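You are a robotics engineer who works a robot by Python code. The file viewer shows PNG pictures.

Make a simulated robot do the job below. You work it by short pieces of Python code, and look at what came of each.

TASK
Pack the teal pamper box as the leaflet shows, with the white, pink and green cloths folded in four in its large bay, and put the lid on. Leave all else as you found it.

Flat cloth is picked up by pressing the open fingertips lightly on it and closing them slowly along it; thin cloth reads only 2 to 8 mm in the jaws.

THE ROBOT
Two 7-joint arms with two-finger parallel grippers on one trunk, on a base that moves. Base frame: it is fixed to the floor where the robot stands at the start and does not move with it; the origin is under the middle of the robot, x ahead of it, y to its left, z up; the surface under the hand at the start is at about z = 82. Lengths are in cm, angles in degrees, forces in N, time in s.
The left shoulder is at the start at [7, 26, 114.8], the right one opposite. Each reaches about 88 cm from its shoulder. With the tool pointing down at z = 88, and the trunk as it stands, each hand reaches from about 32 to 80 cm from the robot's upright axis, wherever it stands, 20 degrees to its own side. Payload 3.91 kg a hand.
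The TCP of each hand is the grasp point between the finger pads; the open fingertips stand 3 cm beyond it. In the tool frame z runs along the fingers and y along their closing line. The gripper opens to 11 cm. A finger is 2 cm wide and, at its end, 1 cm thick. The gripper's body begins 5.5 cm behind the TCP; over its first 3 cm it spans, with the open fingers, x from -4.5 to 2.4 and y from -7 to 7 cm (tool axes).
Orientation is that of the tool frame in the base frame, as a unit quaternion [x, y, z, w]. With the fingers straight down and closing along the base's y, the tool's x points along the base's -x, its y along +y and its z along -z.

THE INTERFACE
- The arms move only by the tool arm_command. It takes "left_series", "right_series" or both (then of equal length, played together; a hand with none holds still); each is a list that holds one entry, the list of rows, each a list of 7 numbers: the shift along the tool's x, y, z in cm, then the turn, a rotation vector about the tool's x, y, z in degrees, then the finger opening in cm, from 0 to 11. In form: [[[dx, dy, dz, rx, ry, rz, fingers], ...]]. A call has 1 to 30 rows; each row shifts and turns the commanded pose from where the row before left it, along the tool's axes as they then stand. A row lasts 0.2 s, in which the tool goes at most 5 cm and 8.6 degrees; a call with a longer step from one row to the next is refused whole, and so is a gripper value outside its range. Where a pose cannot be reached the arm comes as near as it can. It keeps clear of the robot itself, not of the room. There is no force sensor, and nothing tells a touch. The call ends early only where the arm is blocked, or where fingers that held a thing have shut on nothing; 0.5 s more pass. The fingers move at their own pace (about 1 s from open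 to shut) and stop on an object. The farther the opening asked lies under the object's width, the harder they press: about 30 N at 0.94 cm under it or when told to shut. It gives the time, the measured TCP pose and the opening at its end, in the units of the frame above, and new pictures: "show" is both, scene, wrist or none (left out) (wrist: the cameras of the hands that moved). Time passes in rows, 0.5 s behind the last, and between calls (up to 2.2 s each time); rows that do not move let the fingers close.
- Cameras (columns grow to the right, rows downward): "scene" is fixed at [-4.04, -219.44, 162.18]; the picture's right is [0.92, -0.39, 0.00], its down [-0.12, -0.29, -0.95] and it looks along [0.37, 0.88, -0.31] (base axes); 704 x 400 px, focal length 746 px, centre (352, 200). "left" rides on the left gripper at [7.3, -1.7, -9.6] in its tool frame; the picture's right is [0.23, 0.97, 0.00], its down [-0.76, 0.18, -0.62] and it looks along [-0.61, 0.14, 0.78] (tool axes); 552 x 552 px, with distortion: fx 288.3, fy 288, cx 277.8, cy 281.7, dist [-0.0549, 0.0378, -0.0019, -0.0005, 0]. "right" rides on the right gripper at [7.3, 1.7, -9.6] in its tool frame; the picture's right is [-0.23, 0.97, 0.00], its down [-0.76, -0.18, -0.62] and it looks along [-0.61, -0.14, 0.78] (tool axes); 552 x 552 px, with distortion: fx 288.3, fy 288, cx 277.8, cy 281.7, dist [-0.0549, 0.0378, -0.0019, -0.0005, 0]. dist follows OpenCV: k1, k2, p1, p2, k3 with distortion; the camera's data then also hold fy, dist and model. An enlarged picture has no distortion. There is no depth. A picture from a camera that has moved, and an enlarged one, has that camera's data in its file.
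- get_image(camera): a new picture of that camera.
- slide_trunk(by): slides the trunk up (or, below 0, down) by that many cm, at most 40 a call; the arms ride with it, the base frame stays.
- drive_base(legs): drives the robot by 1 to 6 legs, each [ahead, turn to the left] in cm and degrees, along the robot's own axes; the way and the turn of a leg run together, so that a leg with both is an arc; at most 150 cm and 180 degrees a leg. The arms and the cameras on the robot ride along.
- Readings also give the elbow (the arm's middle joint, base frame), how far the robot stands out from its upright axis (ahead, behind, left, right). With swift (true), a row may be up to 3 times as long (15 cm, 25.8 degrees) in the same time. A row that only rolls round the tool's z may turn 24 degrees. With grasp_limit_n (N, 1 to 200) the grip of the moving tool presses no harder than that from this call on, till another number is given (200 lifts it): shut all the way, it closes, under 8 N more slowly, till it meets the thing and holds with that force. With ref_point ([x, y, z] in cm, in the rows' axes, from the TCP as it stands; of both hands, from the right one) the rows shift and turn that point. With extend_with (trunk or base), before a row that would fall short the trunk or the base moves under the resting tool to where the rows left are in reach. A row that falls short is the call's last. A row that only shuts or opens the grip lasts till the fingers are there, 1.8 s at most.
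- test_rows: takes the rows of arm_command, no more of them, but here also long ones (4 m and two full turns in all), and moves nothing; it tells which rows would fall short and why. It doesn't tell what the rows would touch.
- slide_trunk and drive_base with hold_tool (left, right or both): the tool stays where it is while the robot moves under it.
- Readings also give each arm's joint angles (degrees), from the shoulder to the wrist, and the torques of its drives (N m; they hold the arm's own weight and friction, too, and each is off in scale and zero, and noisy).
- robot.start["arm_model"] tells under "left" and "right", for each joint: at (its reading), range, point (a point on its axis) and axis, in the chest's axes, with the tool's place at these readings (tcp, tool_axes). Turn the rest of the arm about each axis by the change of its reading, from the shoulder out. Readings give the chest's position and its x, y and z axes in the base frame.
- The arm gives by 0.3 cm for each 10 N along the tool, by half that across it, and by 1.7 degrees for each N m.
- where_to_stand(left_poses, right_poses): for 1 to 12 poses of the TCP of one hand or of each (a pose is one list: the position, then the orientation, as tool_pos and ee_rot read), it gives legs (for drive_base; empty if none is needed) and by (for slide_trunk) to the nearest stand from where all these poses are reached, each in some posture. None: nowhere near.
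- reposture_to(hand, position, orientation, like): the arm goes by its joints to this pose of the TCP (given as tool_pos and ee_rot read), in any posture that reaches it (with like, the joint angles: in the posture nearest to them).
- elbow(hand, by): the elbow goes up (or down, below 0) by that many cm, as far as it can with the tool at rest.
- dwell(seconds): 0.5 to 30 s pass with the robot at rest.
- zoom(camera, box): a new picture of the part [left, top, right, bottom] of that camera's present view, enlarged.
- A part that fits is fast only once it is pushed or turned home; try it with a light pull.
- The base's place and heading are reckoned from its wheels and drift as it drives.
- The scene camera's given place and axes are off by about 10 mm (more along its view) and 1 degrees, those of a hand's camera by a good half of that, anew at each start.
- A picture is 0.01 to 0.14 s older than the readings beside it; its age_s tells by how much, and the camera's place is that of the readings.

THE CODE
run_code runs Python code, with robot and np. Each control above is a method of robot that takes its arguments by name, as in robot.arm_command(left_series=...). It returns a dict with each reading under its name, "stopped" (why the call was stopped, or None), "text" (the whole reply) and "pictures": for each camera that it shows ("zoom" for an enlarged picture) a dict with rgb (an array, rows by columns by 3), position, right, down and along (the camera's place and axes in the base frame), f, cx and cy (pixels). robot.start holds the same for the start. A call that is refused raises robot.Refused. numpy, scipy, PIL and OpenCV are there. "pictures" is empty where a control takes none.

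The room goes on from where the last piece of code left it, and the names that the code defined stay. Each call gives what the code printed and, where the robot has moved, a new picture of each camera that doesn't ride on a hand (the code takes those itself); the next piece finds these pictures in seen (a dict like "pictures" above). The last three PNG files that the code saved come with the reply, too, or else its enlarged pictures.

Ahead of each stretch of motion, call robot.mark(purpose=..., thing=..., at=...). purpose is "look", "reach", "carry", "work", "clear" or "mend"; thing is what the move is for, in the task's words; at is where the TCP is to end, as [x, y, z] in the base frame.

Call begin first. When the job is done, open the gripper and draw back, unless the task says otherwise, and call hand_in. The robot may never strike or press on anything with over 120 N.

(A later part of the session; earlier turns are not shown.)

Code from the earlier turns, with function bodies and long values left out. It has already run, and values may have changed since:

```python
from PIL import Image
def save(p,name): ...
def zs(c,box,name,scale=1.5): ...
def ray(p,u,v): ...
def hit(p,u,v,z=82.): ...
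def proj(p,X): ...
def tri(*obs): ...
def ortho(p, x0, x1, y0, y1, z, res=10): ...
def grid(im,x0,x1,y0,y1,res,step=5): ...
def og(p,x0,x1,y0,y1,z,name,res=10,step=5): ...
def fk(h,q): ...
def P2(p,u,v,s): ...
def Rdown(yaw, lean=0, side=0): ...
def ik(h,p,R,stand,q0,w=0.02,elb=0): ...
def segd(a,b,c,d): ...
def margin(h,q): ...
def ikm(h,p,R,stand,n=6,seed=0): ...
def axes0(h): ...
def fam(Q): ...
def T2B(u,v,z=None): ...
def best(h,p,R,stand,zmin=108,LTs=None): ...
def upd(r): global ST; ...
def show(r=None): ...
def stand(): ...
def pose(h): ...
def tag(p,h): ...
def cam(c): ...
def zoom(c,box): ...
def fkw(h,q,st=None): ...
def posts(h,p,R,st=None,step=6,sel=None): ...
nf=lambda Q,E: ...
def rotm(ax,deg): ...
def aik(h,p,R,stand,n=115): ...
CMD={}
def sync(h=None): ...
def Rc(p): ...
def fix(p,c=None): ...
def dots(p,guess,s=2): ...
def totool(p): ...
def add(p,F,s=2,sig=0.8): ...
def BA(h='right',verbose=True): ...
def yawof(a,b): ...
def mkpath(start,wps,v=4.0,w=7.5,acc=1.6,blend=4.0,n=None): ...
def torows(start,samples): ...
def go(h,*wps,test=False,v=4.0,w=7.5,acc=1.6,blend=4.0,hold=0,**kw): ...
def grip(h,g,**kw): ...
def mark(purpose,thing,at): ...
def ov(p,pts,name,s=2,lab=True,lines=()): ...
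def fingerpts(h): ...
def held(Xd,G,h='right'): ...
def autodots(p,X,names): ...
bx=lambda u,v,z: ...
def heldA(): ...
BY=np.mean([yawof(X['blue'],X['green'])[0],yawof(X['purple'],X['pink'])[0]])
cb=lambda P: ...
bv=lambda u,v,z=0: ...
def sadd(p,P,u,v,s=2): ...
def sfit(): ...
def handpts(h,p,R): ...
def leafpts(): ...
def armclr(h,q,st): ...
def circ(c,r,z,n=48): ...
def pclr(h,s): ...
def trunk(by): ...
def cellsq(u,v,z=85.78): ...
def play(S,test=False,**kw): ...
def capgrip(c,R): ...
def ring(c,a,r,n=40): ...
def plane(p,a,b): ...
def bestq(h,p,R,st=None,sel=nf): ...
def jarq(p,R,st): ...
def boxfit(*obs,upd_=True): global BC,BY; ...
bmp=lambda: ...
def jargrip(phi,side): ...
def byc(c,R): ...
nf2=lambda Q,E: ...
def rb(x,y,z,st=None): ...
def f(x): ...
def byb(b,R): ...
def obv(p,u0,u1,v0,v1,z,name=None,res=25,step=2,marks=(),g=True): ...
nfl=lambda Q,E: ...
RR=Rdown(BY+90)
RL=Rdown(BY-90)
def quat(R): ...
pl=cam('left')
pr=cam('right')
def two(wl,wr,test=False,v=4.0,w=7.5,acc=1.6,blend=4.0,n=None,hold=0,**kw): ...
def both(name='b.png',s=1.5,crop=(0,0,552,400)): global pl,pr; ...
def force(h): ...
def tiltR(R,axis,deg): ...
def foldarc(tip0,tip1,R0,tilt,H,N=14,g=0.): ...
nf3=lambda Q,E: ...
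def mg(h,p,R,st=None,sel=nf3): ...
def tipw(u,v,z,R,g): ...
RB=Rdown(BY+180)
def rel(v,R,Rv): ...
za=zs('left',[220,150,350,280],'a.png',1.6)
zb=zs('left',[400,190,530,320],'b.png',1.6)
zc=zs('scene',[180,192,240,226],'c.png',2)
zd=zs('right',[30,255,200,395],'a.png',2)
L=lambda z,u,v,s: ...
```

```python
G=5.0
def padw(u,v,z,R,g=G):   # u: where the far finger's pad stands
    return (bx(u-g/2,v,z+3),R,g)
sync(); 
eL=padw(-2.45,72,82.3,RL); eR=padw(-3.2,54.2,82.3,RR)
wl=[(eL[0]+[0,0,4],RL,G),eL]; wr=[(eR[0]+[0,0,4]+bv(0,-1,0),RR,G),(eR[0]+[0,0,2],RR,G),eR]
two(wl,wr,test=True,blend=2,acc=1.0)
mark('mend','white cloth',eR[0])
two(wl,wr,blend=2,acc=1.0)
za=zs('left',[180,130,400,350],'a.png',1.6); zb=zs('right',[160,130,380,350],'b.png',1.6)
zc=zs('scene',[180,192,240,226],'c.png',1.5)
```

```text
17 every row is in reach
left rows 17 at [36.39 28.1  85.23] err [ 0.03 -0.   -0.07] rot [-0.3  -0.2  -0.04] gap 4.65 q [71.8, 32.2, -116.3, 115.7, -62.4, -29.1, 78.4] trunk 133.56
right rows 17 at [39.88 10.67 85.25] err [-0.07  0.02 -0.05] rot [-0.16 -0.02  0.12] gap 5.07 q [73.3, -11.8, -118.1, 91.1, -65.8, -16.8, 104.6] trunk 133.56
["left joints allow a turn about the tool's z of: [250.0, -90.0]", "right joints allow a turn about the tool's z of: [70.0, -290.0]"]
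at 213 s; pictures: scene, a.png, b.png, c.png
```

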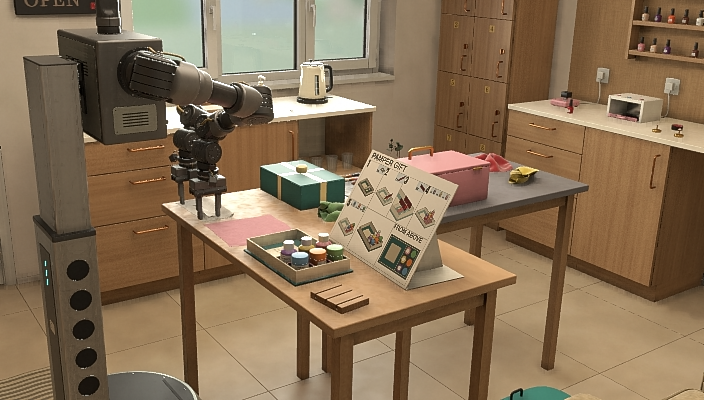

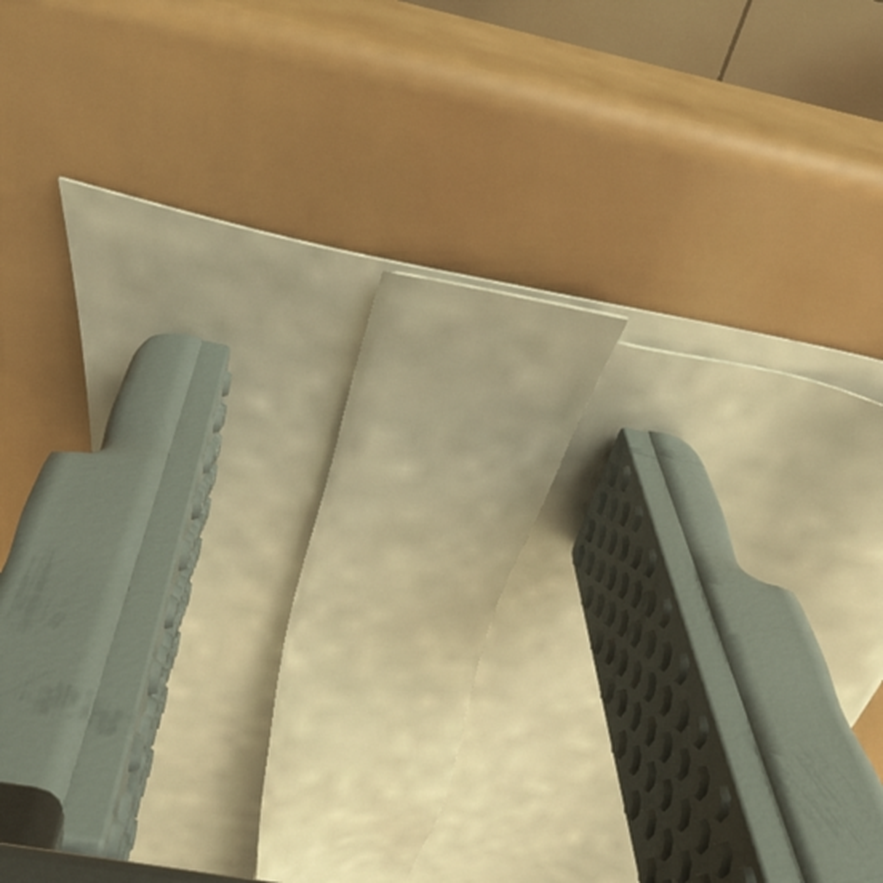

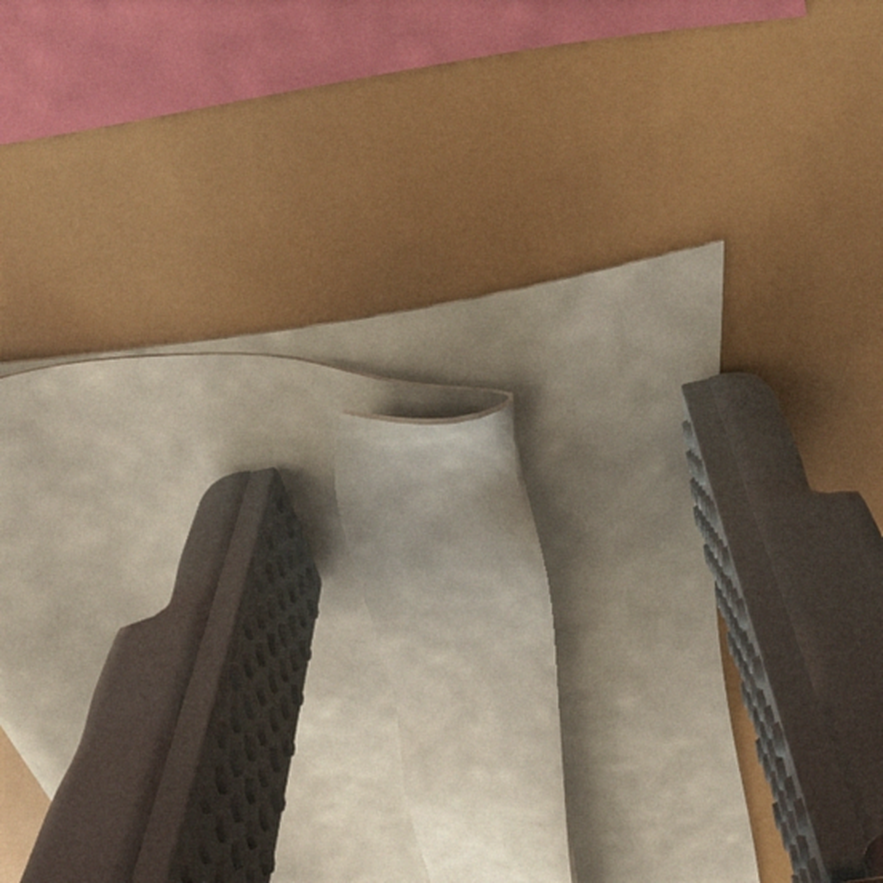

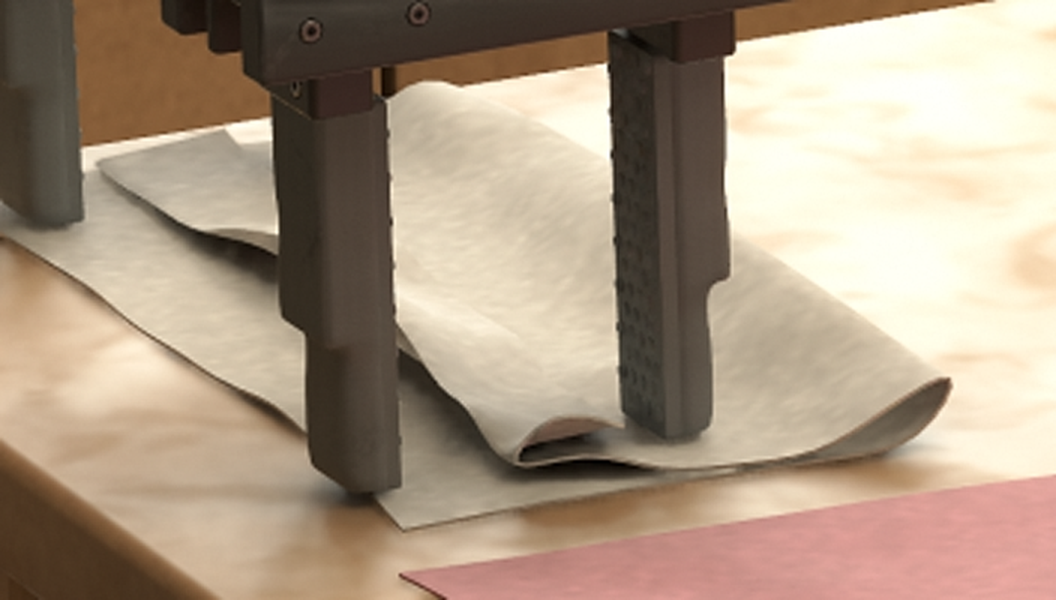

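```python
arc=[(0.1,0),(-0.2,0),(-0.4,.2),(-0.62,.5),(-0.95,.9),(-1.4,1.3)]
sl=[padw(-2.85+du,72,82.27+dz,RL) for du,dz in arc]; sr=[padw(-3.65+du,54.2,82.27+dz,RR) for du,dz in arc]
mark('mend','white cloth',sr[-1][0])
play({'left':sl,'right':sr})
za=zs('left',[180,130,400,350],'a.png',1.6); zb=zs('right',[160,130,380,350],'b.png',1.6)
zc=zs('scene',[180,192,240,226],'c.png',1.5)
```

```text
left rows 6 at [34.67 27.75 86.54] err [ 0.05  0.08 -0.03] rot [-0.37 -0.29 -0.04] gap 4.95 q [72.5, 32.6, -116.5, 120.6, -64.7, -30.7, 83.1] trunk 133.56
right rows 6 at [38.14 10.21 86.55] err [-0.01  0.01 -0.02] rot [-0.07 -0.09  0.12] gap 5.07 q [73.9, -12.3, -117.0, 95.6, -68.2, -18.0, 109.4] trunk 133.56
["left joints allow a turn about the tool's z of: [260.0, -90.0]", "right joints allow a turn about the tool's z of: [70.0, -290.0]"]
at 214 s; pictures: scene, a.png, b.png, c.png
```

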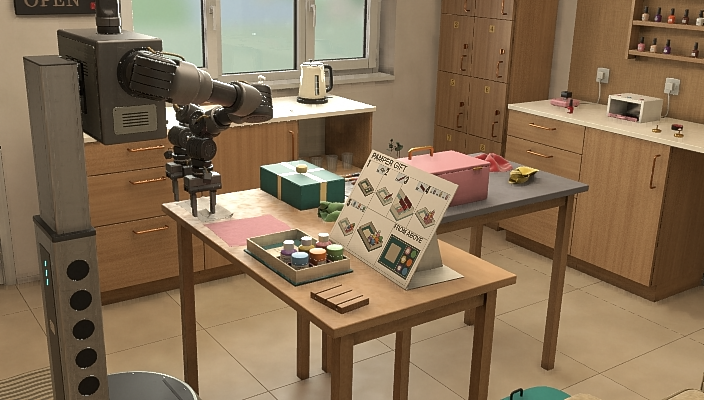

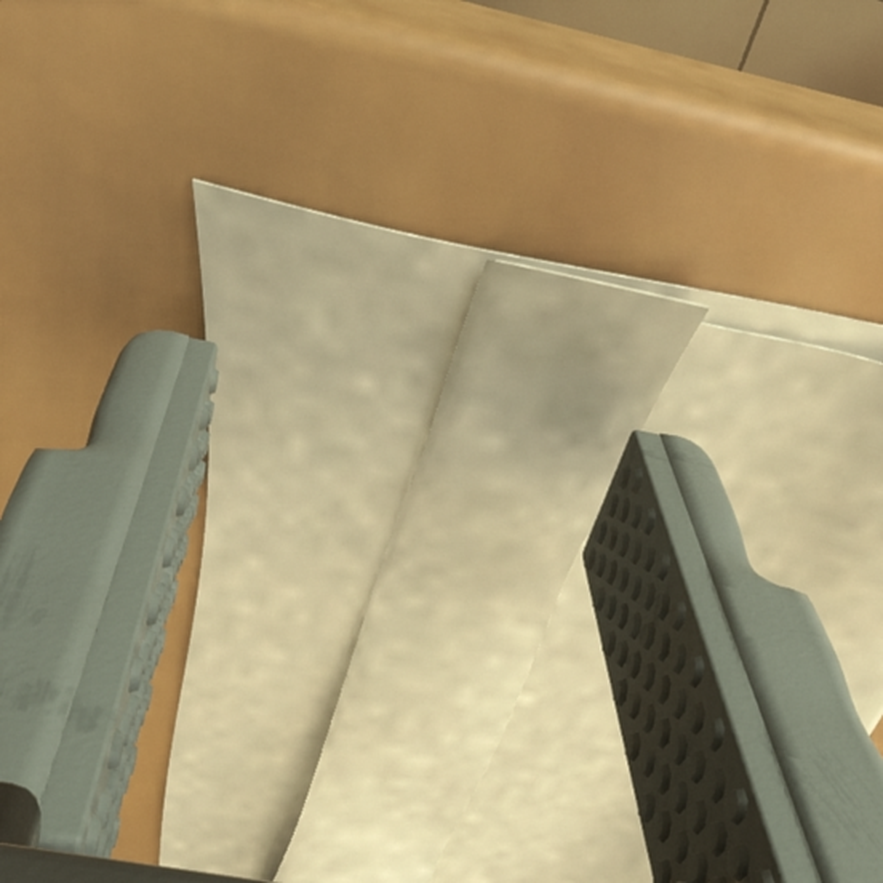

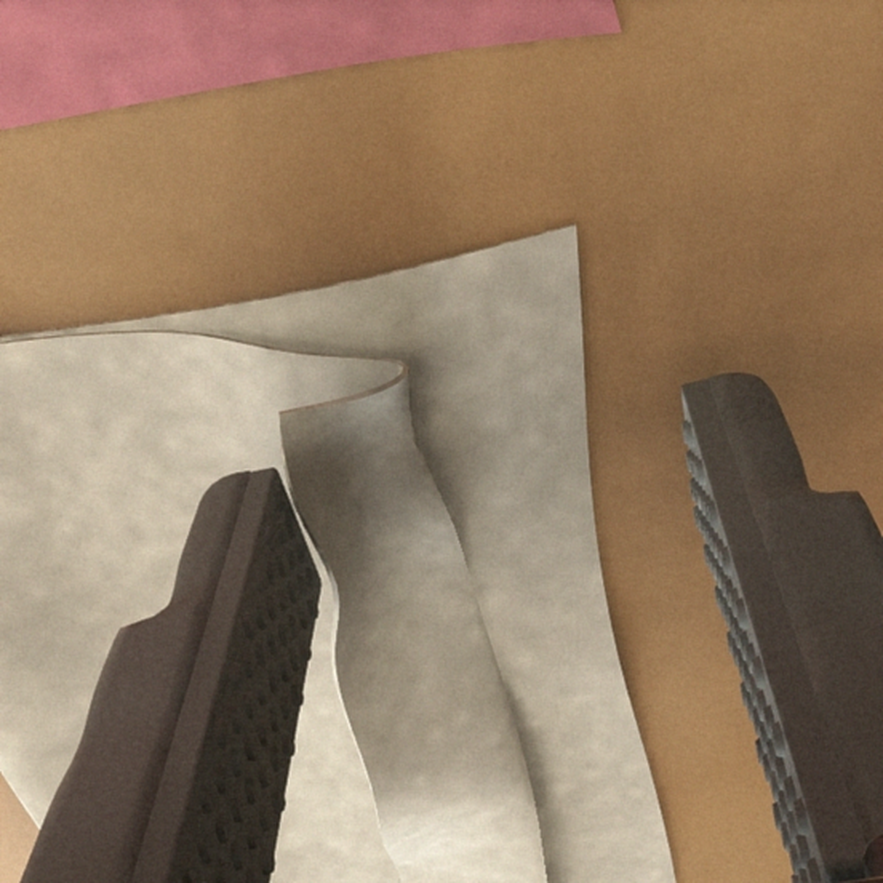

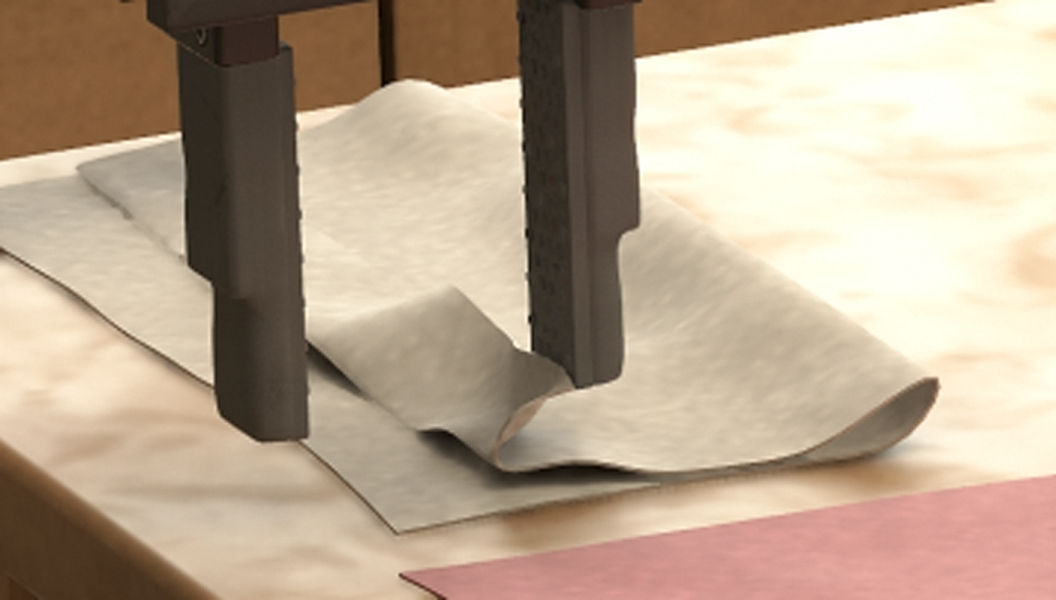

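```python
arc=[(-1.75,1.15),(-2.3,1.15),(-3.0,1.15),(-3.7,1.05),(-4.3,.8),(-4.8,.5),(-5.1,.25)]
sr=[padw(-3.65+du,54.2+.12*i,82.27+dz,RR) for i,(du,dz) in enumerate(arc)]
sl=mkpath(CMD['left'],[padw(-3.0,72,86.0,RL)],1.2,7.5,1,2,4)
mark('mend','white cloth',sr[-1][0])
play({'left':list(sl),'right':list(sr)},True)
play({'left':sl,'right':sr})
za=zs('left',[130,130,400,400],'a.png',1.6); zb=zs('right',[130,130,400,400],'b.png',1.6)
zc=zs('scene',[180,192,240,226],'c.png',1.5)
```

```text
7 every row is in reach
left rows 7 at [35.88 28.03 88.93] err [ 0.05  0.06 -0.07] rot [-0.3  -0.2  -0.04] gap 4.95 q [75.8, 32.8, -115.2, 122.2, -67.0, -27.4, 85.0] trunk 133.62
right rows 7 at [34.32  9.96 85.42] err [-0.07 -0.05 -0.1 ] rot [-0.16 -0.02  0.12] gap 5.07 q [71.2, -15.3, -118.9, 97.4, -68.8, -21.0, 114.6] trunk 133.62
["left joints allow a turn about the tool's z of: [260.0, -80.0]", "right joints allow a turn about the tool's z of: [60.0, -290.0]"]
at 217 s; pictures: scene, a.png, b.png, c.png
```

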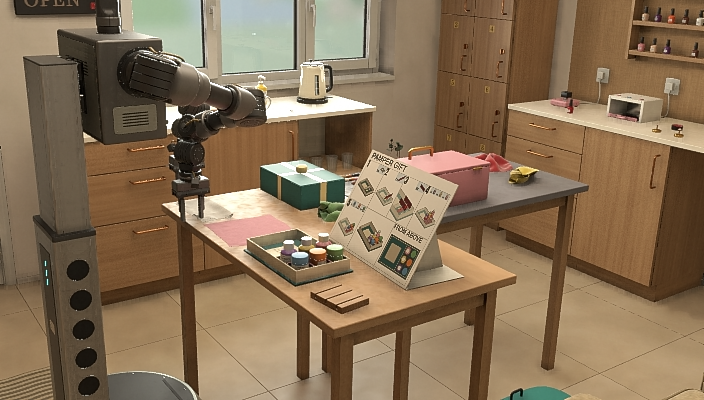

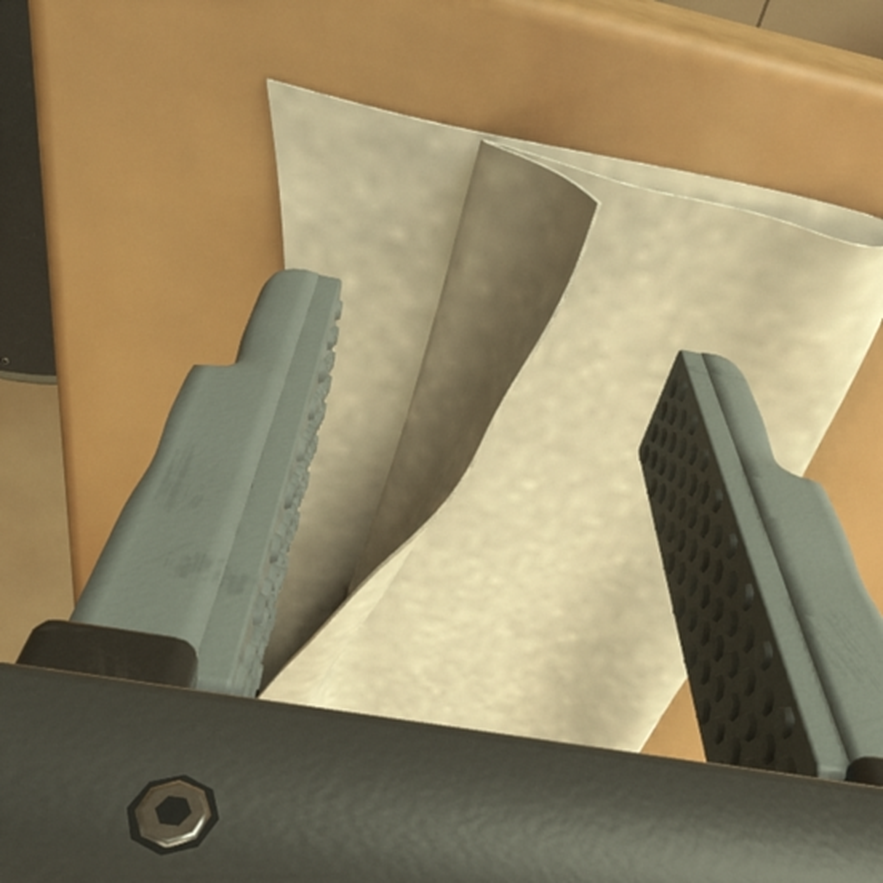

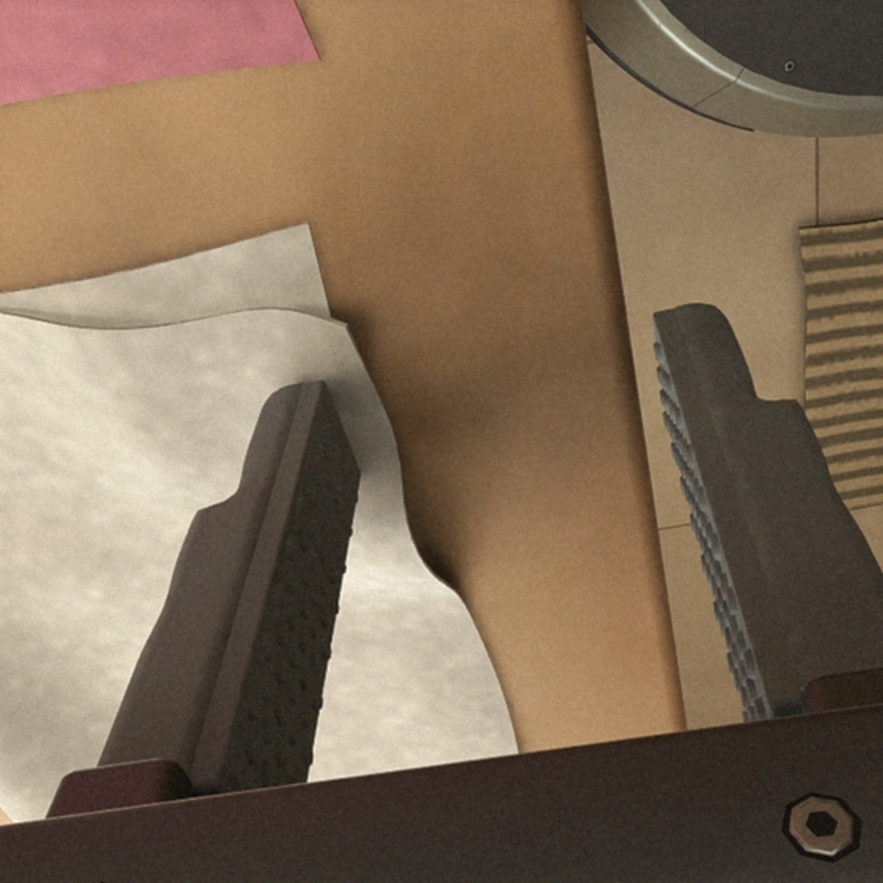

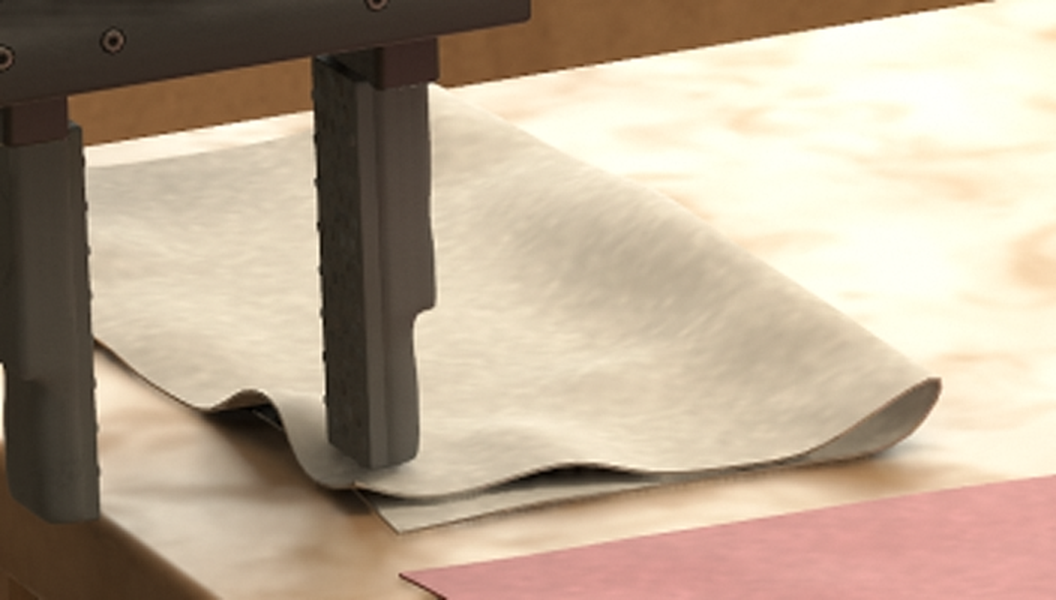

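```python
pts=[(-3.0,85.2),(-3.1,84.1),(-3.6,83.5),(-4.5,83.4),(-5.5,83.45),(-6.5,83.45),(-7.3,83.25),(-8.0,82.9),(-8.5,82.55)]
sl=[padw(u,72,z,RL) for u,z in pts]
mark('mend','white cloth',sl[-1][0])
play({'left':list(sl)},True)
play({'left':sl})
both()
zc=zs('scene',[170,186,250,231],'c.png',1.5)
```

```text
9 every row is in reach
left rows 9 at [30.56 26.64 85.51] err [ 0.07  0.   -0.04] rot [-0.3  -0.2  -0.04] gap 4.95 q [69.2, 31.9, -119.0, 125.4, -65.1, -37.2, 88.3] trunk 133.53
["left joints allow a turn about the tool's z of: [260.0, -80.0]"]
at 219 s; pictures: scene, b.png, c.png
```

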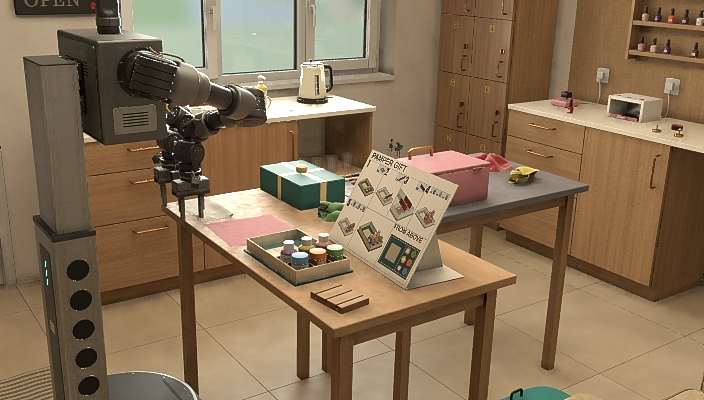

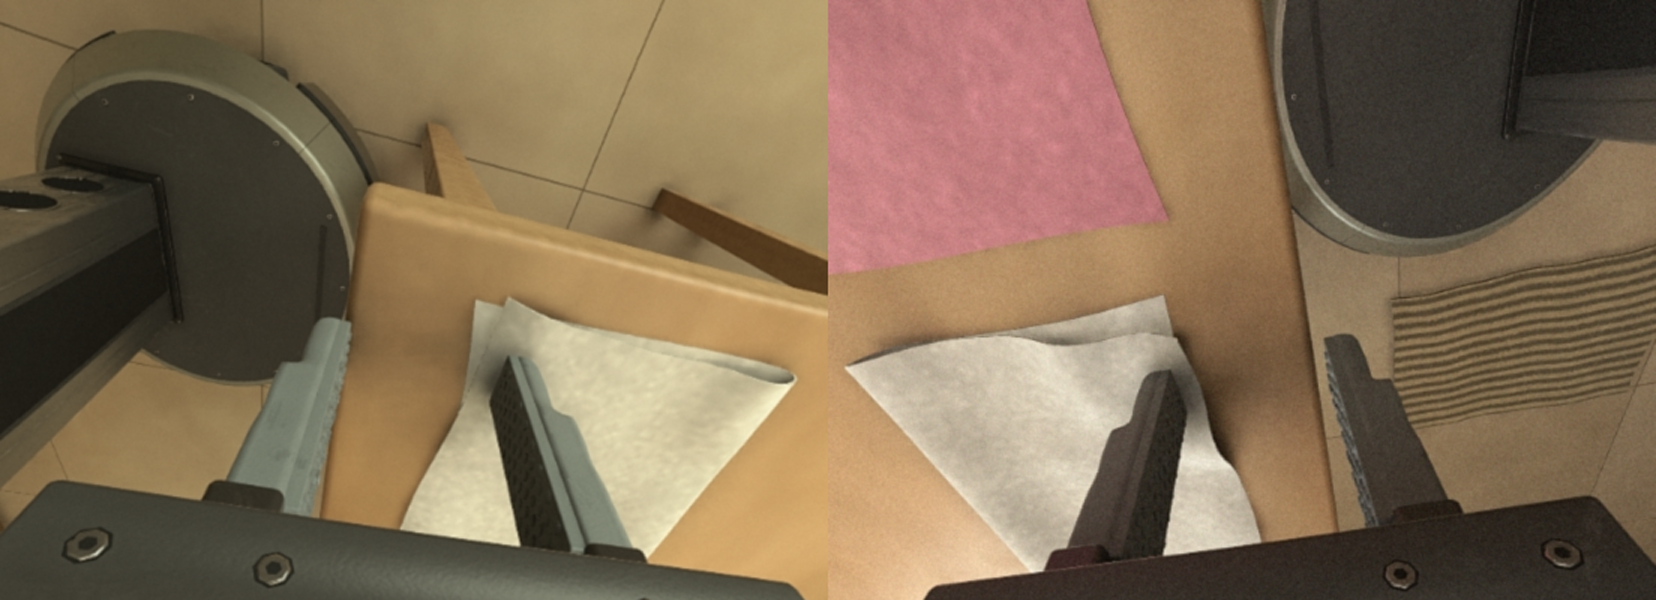

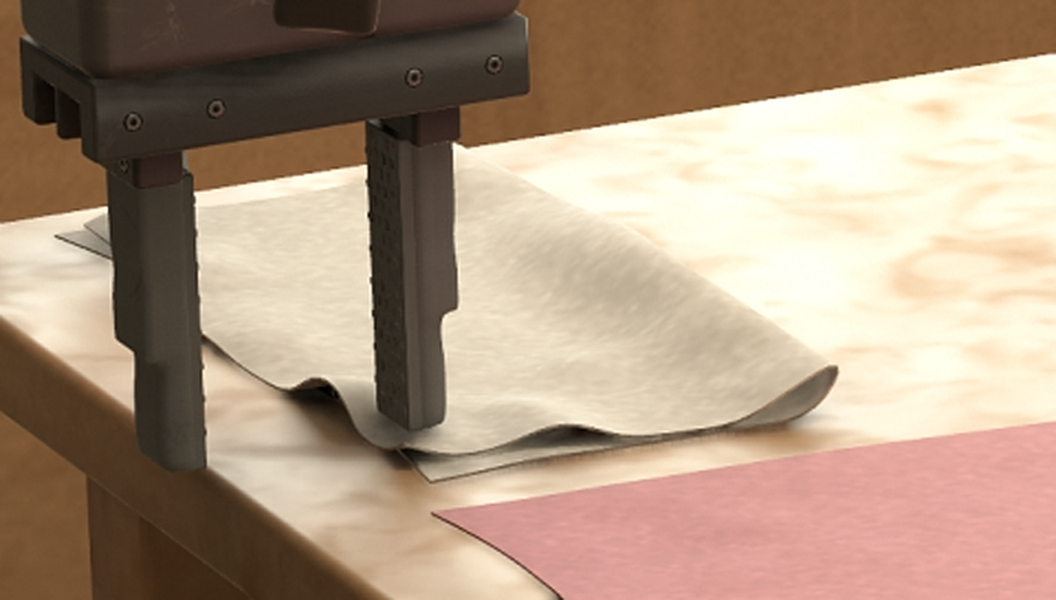

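```python
st=stand()
for cz in (128,133.6,138,142):
    s_=(st[0],st[1],st[2],cz); print('trunk',cz)
    for y,l in ((180,0),(180,-10),(180,-18),(0,0),(0,15)):
        print('  ',y,l,[ (lambda b:(b[0],b[1].astype(int).tolist(),int(b[2][2])) if b else None)(bestq('right',*tipw(-2.5,63,z,Rdown(BY+y,l),0)[:2],s_,nf3)) for z in (82.2,94)])
for dth in (8,12):
    s_=(st[0],st[1],st[2]+dth,133.6)
    print(dth,mg('right',bx(-2.5,63,85.2),RB,s_),mg('right',bx(12,13.85,95),RR,s_),mg('right',*tipw(-3.4,13.85,83,tiltR(RR,np.cross([0,0,1.],bv(-1,0,0)),25),0)[:2],s_))
```

```text
trunk 128
   180 0 [(2, [71, -21, -102, 71, -80, -15, 4], 116), (2, [89, -21, -98, 85, -82, 0, 17], 127)]
   180 -10 [(0, [71, -22, -105, 78, -81, -25, 13], 116), None]
   180 -18 [None, None]
   0 0 [(0, [77, -22, -110, 74, -72, -8, -172], 119), (2, [89, -21, -98, 85, -82, 0, -163], 127)]
   0 15 [None, None]
trunk 133.6
   180 0 [(2, [59, -20, -94, 59, -81, -29, -10], 116), (2, [80, -21, -100, 79, -82, -8, 12], 127)]
   180 -10 [(2, [58, -21, -98, 67, -81, -39, -1], 115), None]
   180 -18 [(1, [57, -22, -101, 70, -83, -48, 5], 114), None]
   0 0 [(2, [58, -20, -92, 59, -82, -30, 169], 115), (2, [80, -21, -100, 79, -82, -8, -168], 127)]
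   0 15 [None, None]
trunk 138
   180 0 [(2, [44, -20, -72, 48, -79, -53, -33], 114), (2, [74, -21, -102, 74, -80, -12, 7], 128)]
   180 -10 [(5, [36, -18, -67, 59, -75, -72, -38], 110), (0, [74, -23, -105, 80, -82, -22, 16], 128)]
   180 -18 [(6, [38, -16, -78, 64, -71, -73, -30], 110), None]
   0 0 [(2, [44, -20, -71, 48, -79, -54, 146], 114), (1, [78, -22, -107, 76, -75, -8, -170], 130)]
   0 15 [(6, [37, -17, -74, 62, -73, -72, 148], 110), None]
trunk 142
   180 0 [(3, [22, -19, -47, 56, -36, -83, -94], 110), (4, [22, -19, -61, 79, 34, -109, -149], 110)]
   180 -10 [(8, [25, -15, -62, 61, -40, -79, -77], 110), (7, [26, -15, -76, 82, 47, -106, -149], 110)]
   180 -18 [(11, [28, -12, -75, 66, -33, -78, -71], 110), (10, [28, -12, -84, 86, 43, -103, -137], 110)]
   0 0 [(3, [22, -19, -46, 56, -35, -83, 85], 110), (4, [22, -19, -61, 79, 35, -109, 30], 110)]
   0 15 [(10, [27, -13, -70, 64, -37, -78, 108], 110), (9, [27, -13, -80, 85, 44, -104, 39], 110)]
8 9 23 16
12 13 22 15
at 219 s; pictures: none, as the robot has not moved
```

```python
sync()
wl=[(CMD['left'][0]+[0,0,4],None,None),(bx(-2,82,95),RL,3.6)]
wr=[(CMD['right'][0]+[0,0,4],None,None),(bx(-4,58,93),Rdown(BY+135),5.0),(bx(-2.2,62,92),RB,5.0)]
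sl=mkpath(CMD['left'],wl,4,7.5,1.6,3); sr=mkpath(CMD['right'],wr,4,8,1.6,3)
ex=[(bx(-2.2,63,88),RB,5),(bx(-2.2,63,85.1),RB,5),(bx(-2.2,63,88),RB,0),(bx(-2.2,63,92),RB,0),(bx(-2.2,62,96),RB,0),(bx(-2,55,98),RB,0)]
play({'left':list(sl),'right':list(sr)+ex},True)
```

```text
21 right hand would fall short: row 17 (row 17: the arm would meet the robot's body; short by 0.6 cm and 0.0 degrees; another posture of the arm reaches the last pose; with extend_with the robot looks for a place from which the rows are in reach)
at 219 s; pictures: scene
```

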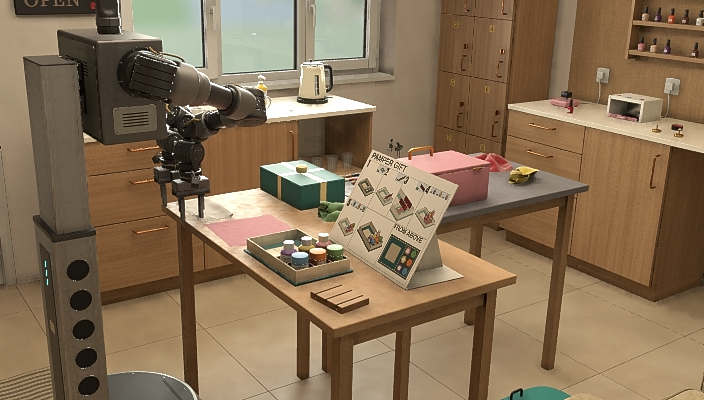

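```python
wl=[(CMD['left'][0]+[0,0,4.5],None,None),(bx(-1,83,99),RL,3.6)]
wr=[(CMD['right'][0]+[0,0,4.5],None,None),(bx(-4,58,93),Rdown(BY+135),5.0),(bx(-2.2,61.5,93),RB,5.0)]
sl=mkpath(CMD['left'],wl,4,7.5,1.6,3); sr=mkpath(CMD['right'],wr,4,8,1.6,3)
play({'left':list(sl),'right':list(sr)},True)
mark('reach','white cloth',bx(-2.2,61.5,93))
play({'left':list(sl),'right':list(sr)})
both()
a=obv(pl,-14,6,48,78,82.25,None,24); b_=obv(pr,-14,6,48,78,82.25,None,24)
Image.fromarray(np.hstack([a,b_])).save('a.png')
zc=zs('scene',[170,186,250,231],'c.png',1.5)
```

```text
15 every row is in reach
left rows 15 at [37.5  39.74 99.02] err [-0.03  0.01  0.02] rot [ 0.14  0.18 -0.11] gap 3.59 q [92.9, 51.4, -113.6, 124.9, -71.5, -10.3, 70.0] trunk 133.46
right rows 15 at [41.65 18.62 93.03] err [0.07 0.04 0.03] rot [0.1  0.13 0.35] gap 5.07 q [84.1, -21.0, -113.8, 81.3, -67.6, -2.2, 14.0] trunk 133.46
["left joints allow a turn about the tool's z of: [240.0, -100.0]", "right joints allow a turn about the tool's z of: [160.0, -190.0]"]
at 222 s; pictures: scene, b.png, a.png, c.png
```

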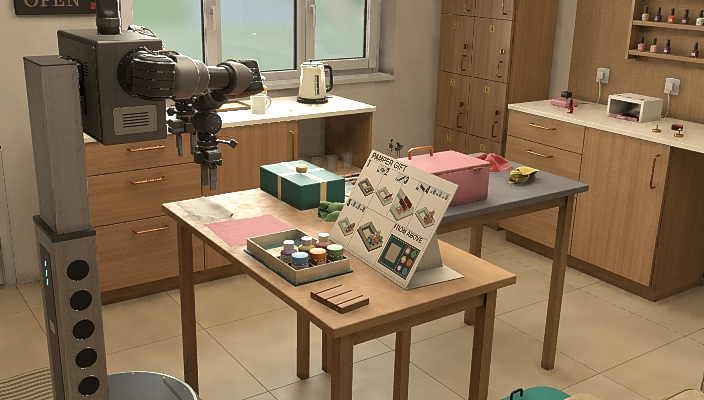

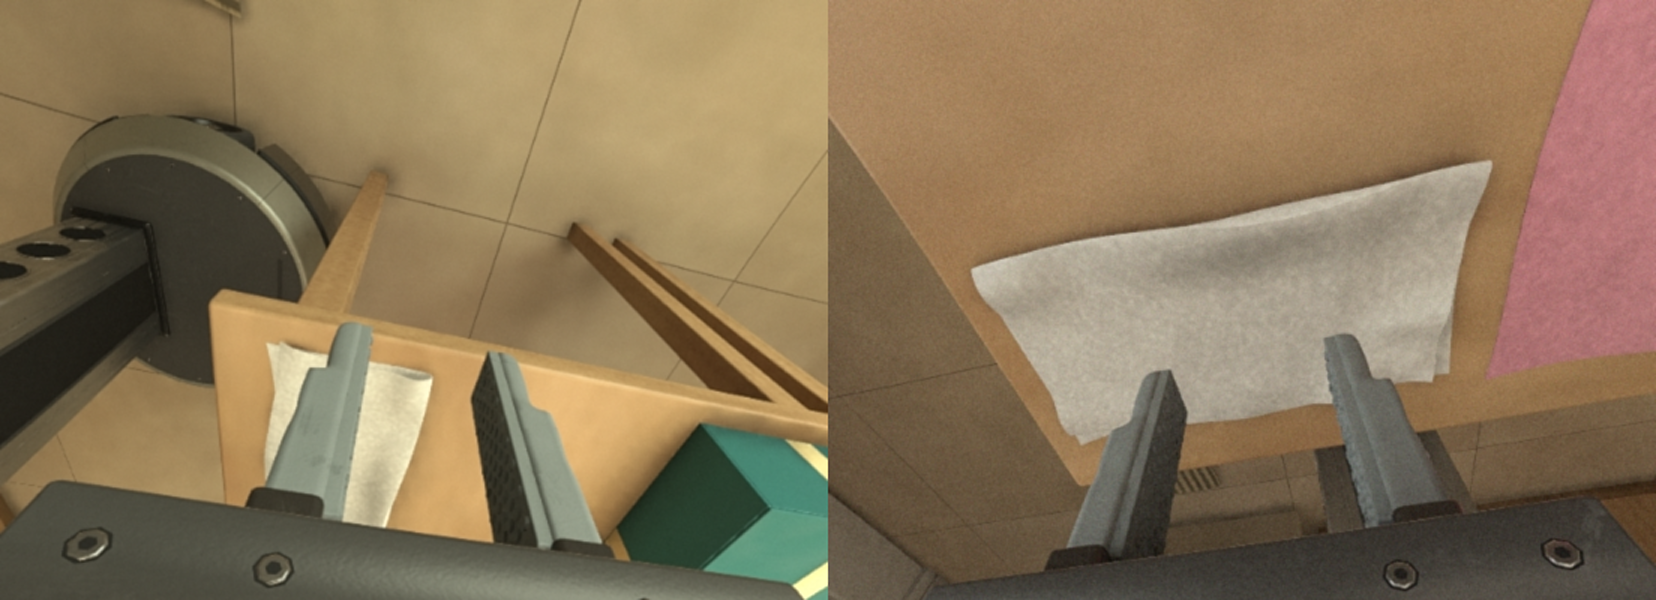

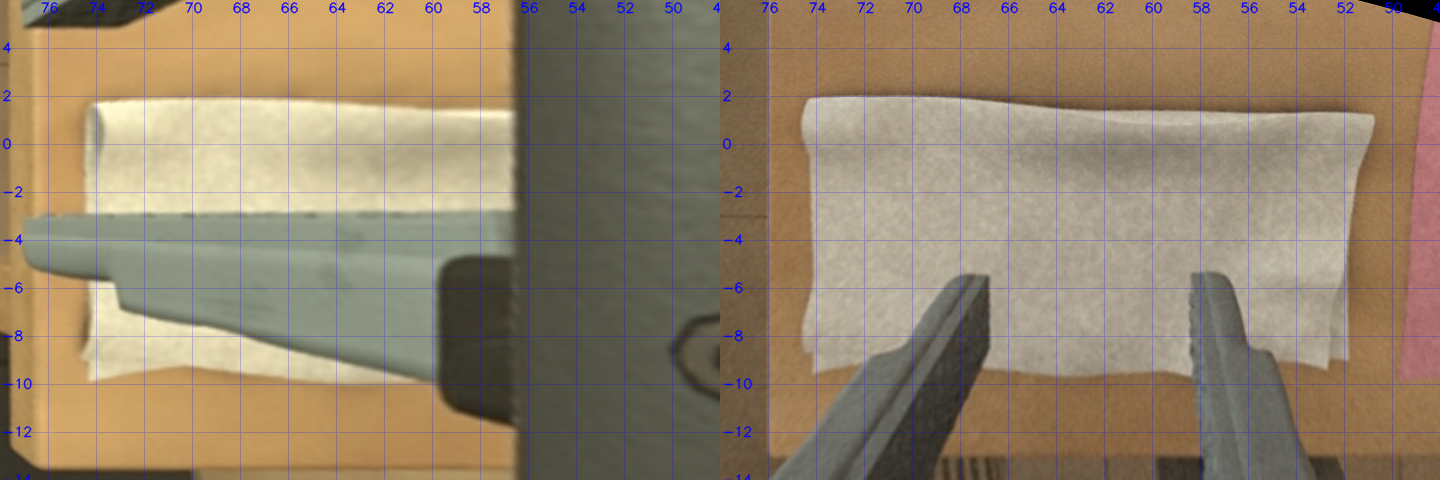

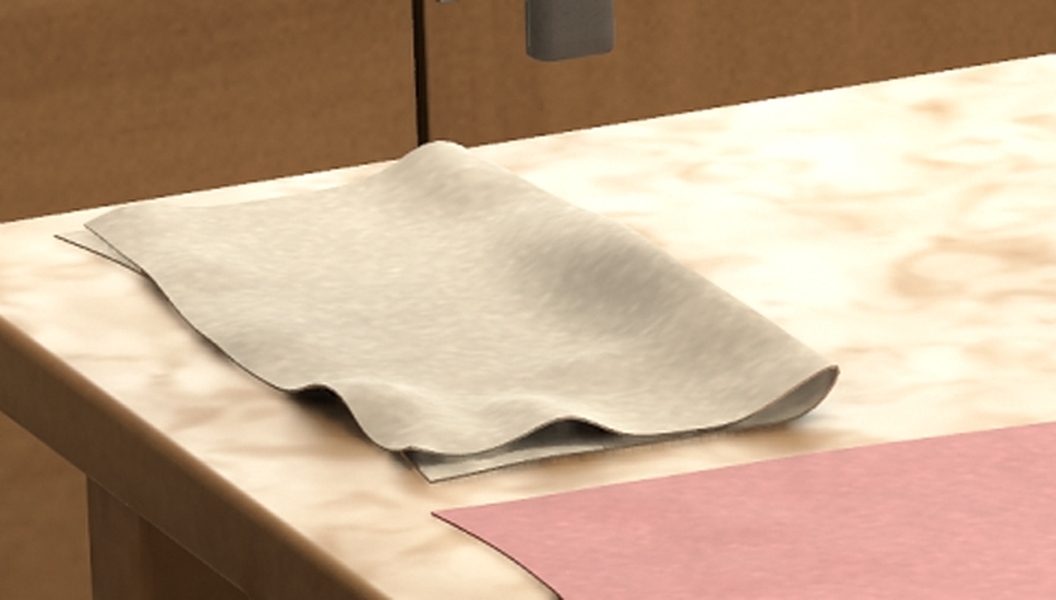

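```python
g0=bx(-3.3,63.0,85.0)
mark('reach','white cloth',g0)
trunk(-4.5)
sr=mkpath(CMD['right'],[(g0+[0,0,1.5],RB,4.6),(g0+[0,0,.6],RB,4.6)],1.2,7.5,1,1,4)+[(g0+[0,0,.25],RB,4.6),(g0,RB,4.6)]
ex=[(g0+[0,0,3],RB,0),(g0+[0,0,7],RB,0),(bx(-3,61,96),RB,0),(bx(-2,55,98),RB,0)]
play({'right':list(sr)+ex},True)
```

```text
trunk [7.57, -2.81, 129.06] None [41.59, 18.6, 88.56] [37.48, 39.69, 94.5]
10 every row is in reach
at 224 s; pictures: scene
```

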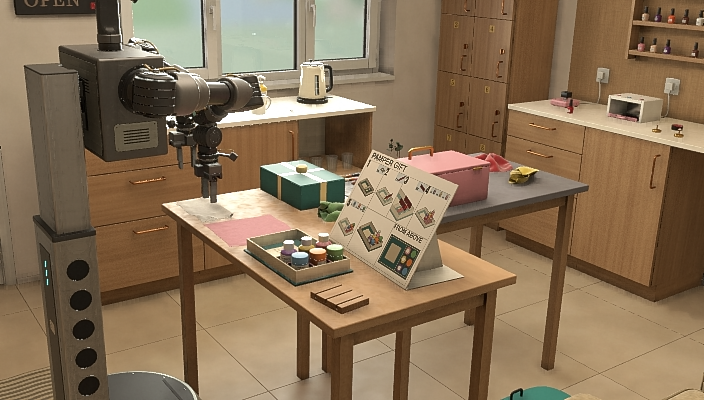

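```python
sr=sr+[(g0-[0,0,.1],RB,4.6)]
play({'right':list(sr)})
print(cb(pose('right')[0]))
if pose('right')[0][2]-CMD['right'][0][2]>0.12 and np.linalg.norm((pose('right')[0]-g0)[:2])<0.4:
    mark('work','white cloth',g0)
    play({'right':[(g0-[0,0,.05],RB,g) for g in (4.15,3.7,3.25,2.8,2.35,1.9,1.45,0.95,0.5,0,0)]})
both()
zc=zs('scene',[170,186,250,231],'c.png',1.5)
```

```text
right rows 7 at [40.21 19.82 85.15] err [0.07 0.05 0.25] rot [ 0.    0.   -0.23] gap 4.5 q [77.7, -23.5, -114.3, 74.3, -68.5, -5.7, 10.6] trunk 129.07
["right joints allow a turn about the tool's z of: [170.0, -180.0]"]
[-3.23 63.03 85.15]
right rows 11 at [40.1  19.84 85.24] err [-0.04  0.07  0.29] rot [ 0.37 -0.19 -0.23] gap 0.88 q [77.7, -23.3, -114.2, 75.1, -68.3, -6.4, 11.1] trunk 129.06
["right joints allow a turn about the tool's z of: [170.0, -180.0]"]
at 234 s; pictures: scene, b.png, c.png
```

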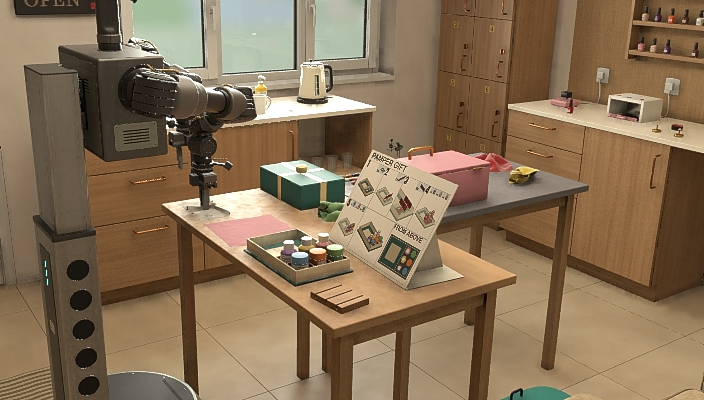

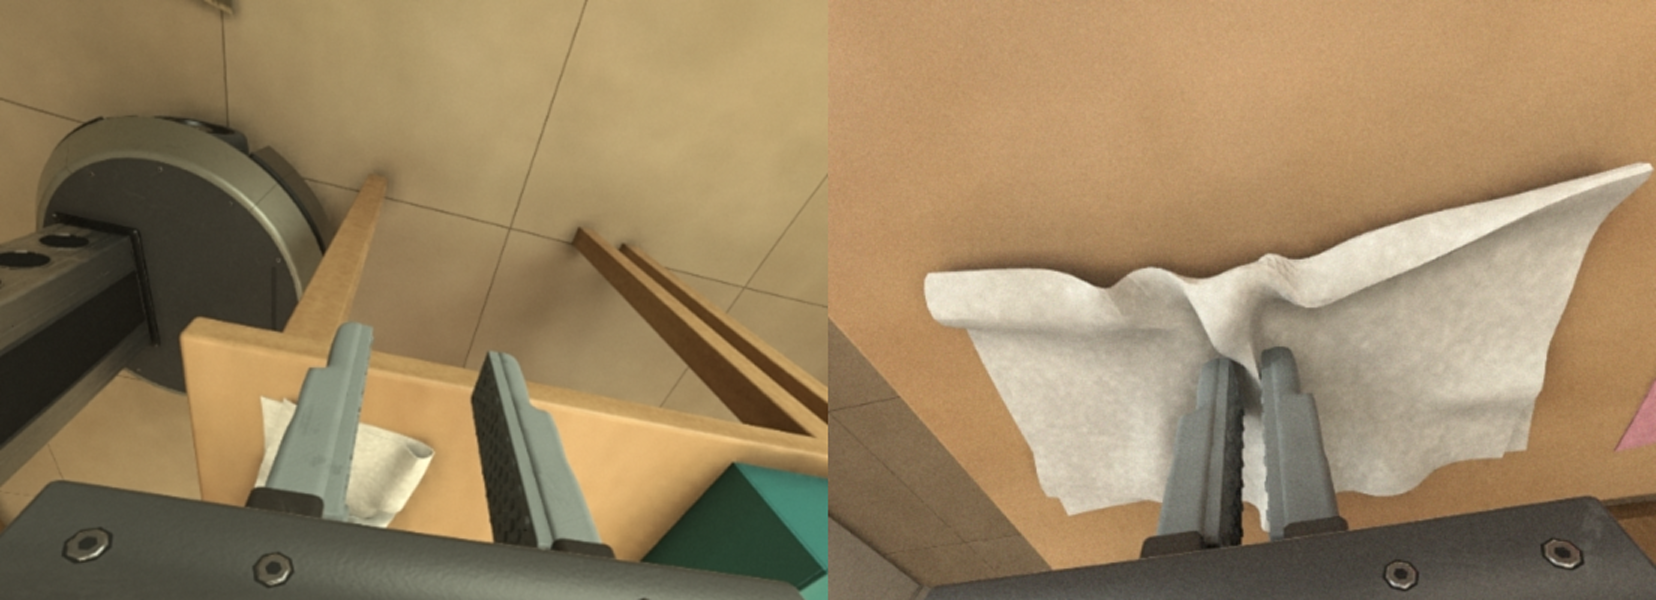

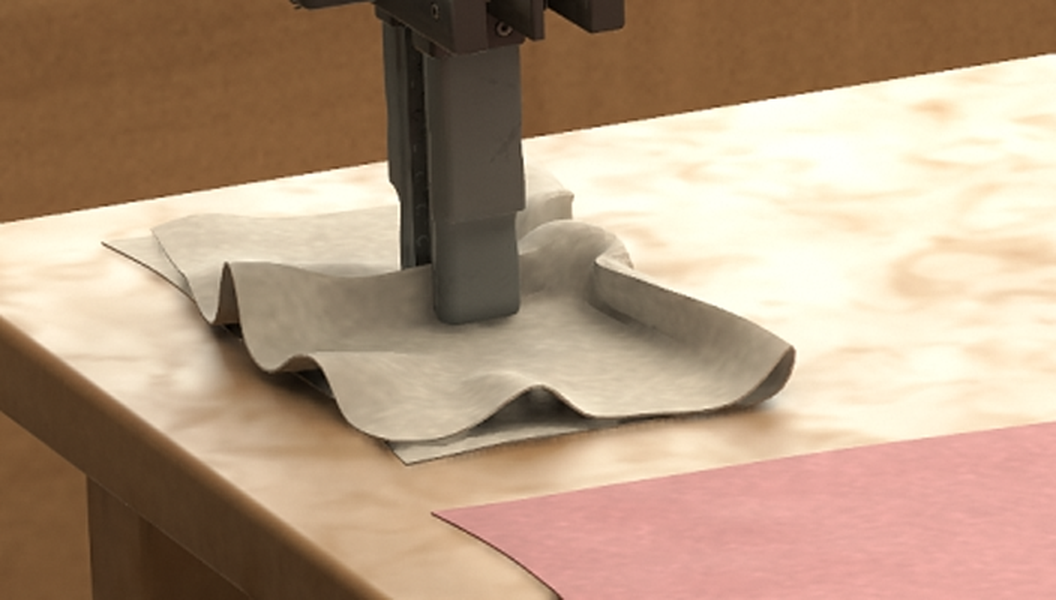

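```python
wps=[(g0+[0,0,7],RB,0),(bx(-3,60.5,97),RB,0),(bx(0,50,99),Rdown(BY+165),0)]
go('right',*wps,test=True,v=2.2,acc=0.8,blend=2.5)
mark('carry','white cloth',wps[-1][0])
go('right',*wps,v=2.2,acc=0.8,blend=2.5)
both()
zc=zs('scene',[170,155,290,235],'c.png',1.5)
```

```text
14 every row is in reach
right rows 14 at [46.48  7.94 98.88] err [-0.01 -0.02 -0.12] rot [ 0.11 -0.   -0.04] gap 0.27 q [98.7, -2.3, -108.8, 109.1, -69.1, 2.1, 36.6] trunk 129.06
["right joints allow a turn about the tool's z of: [130.0, -220.0]"]
at 237 s; pictures: scene, b.png, c.png
```

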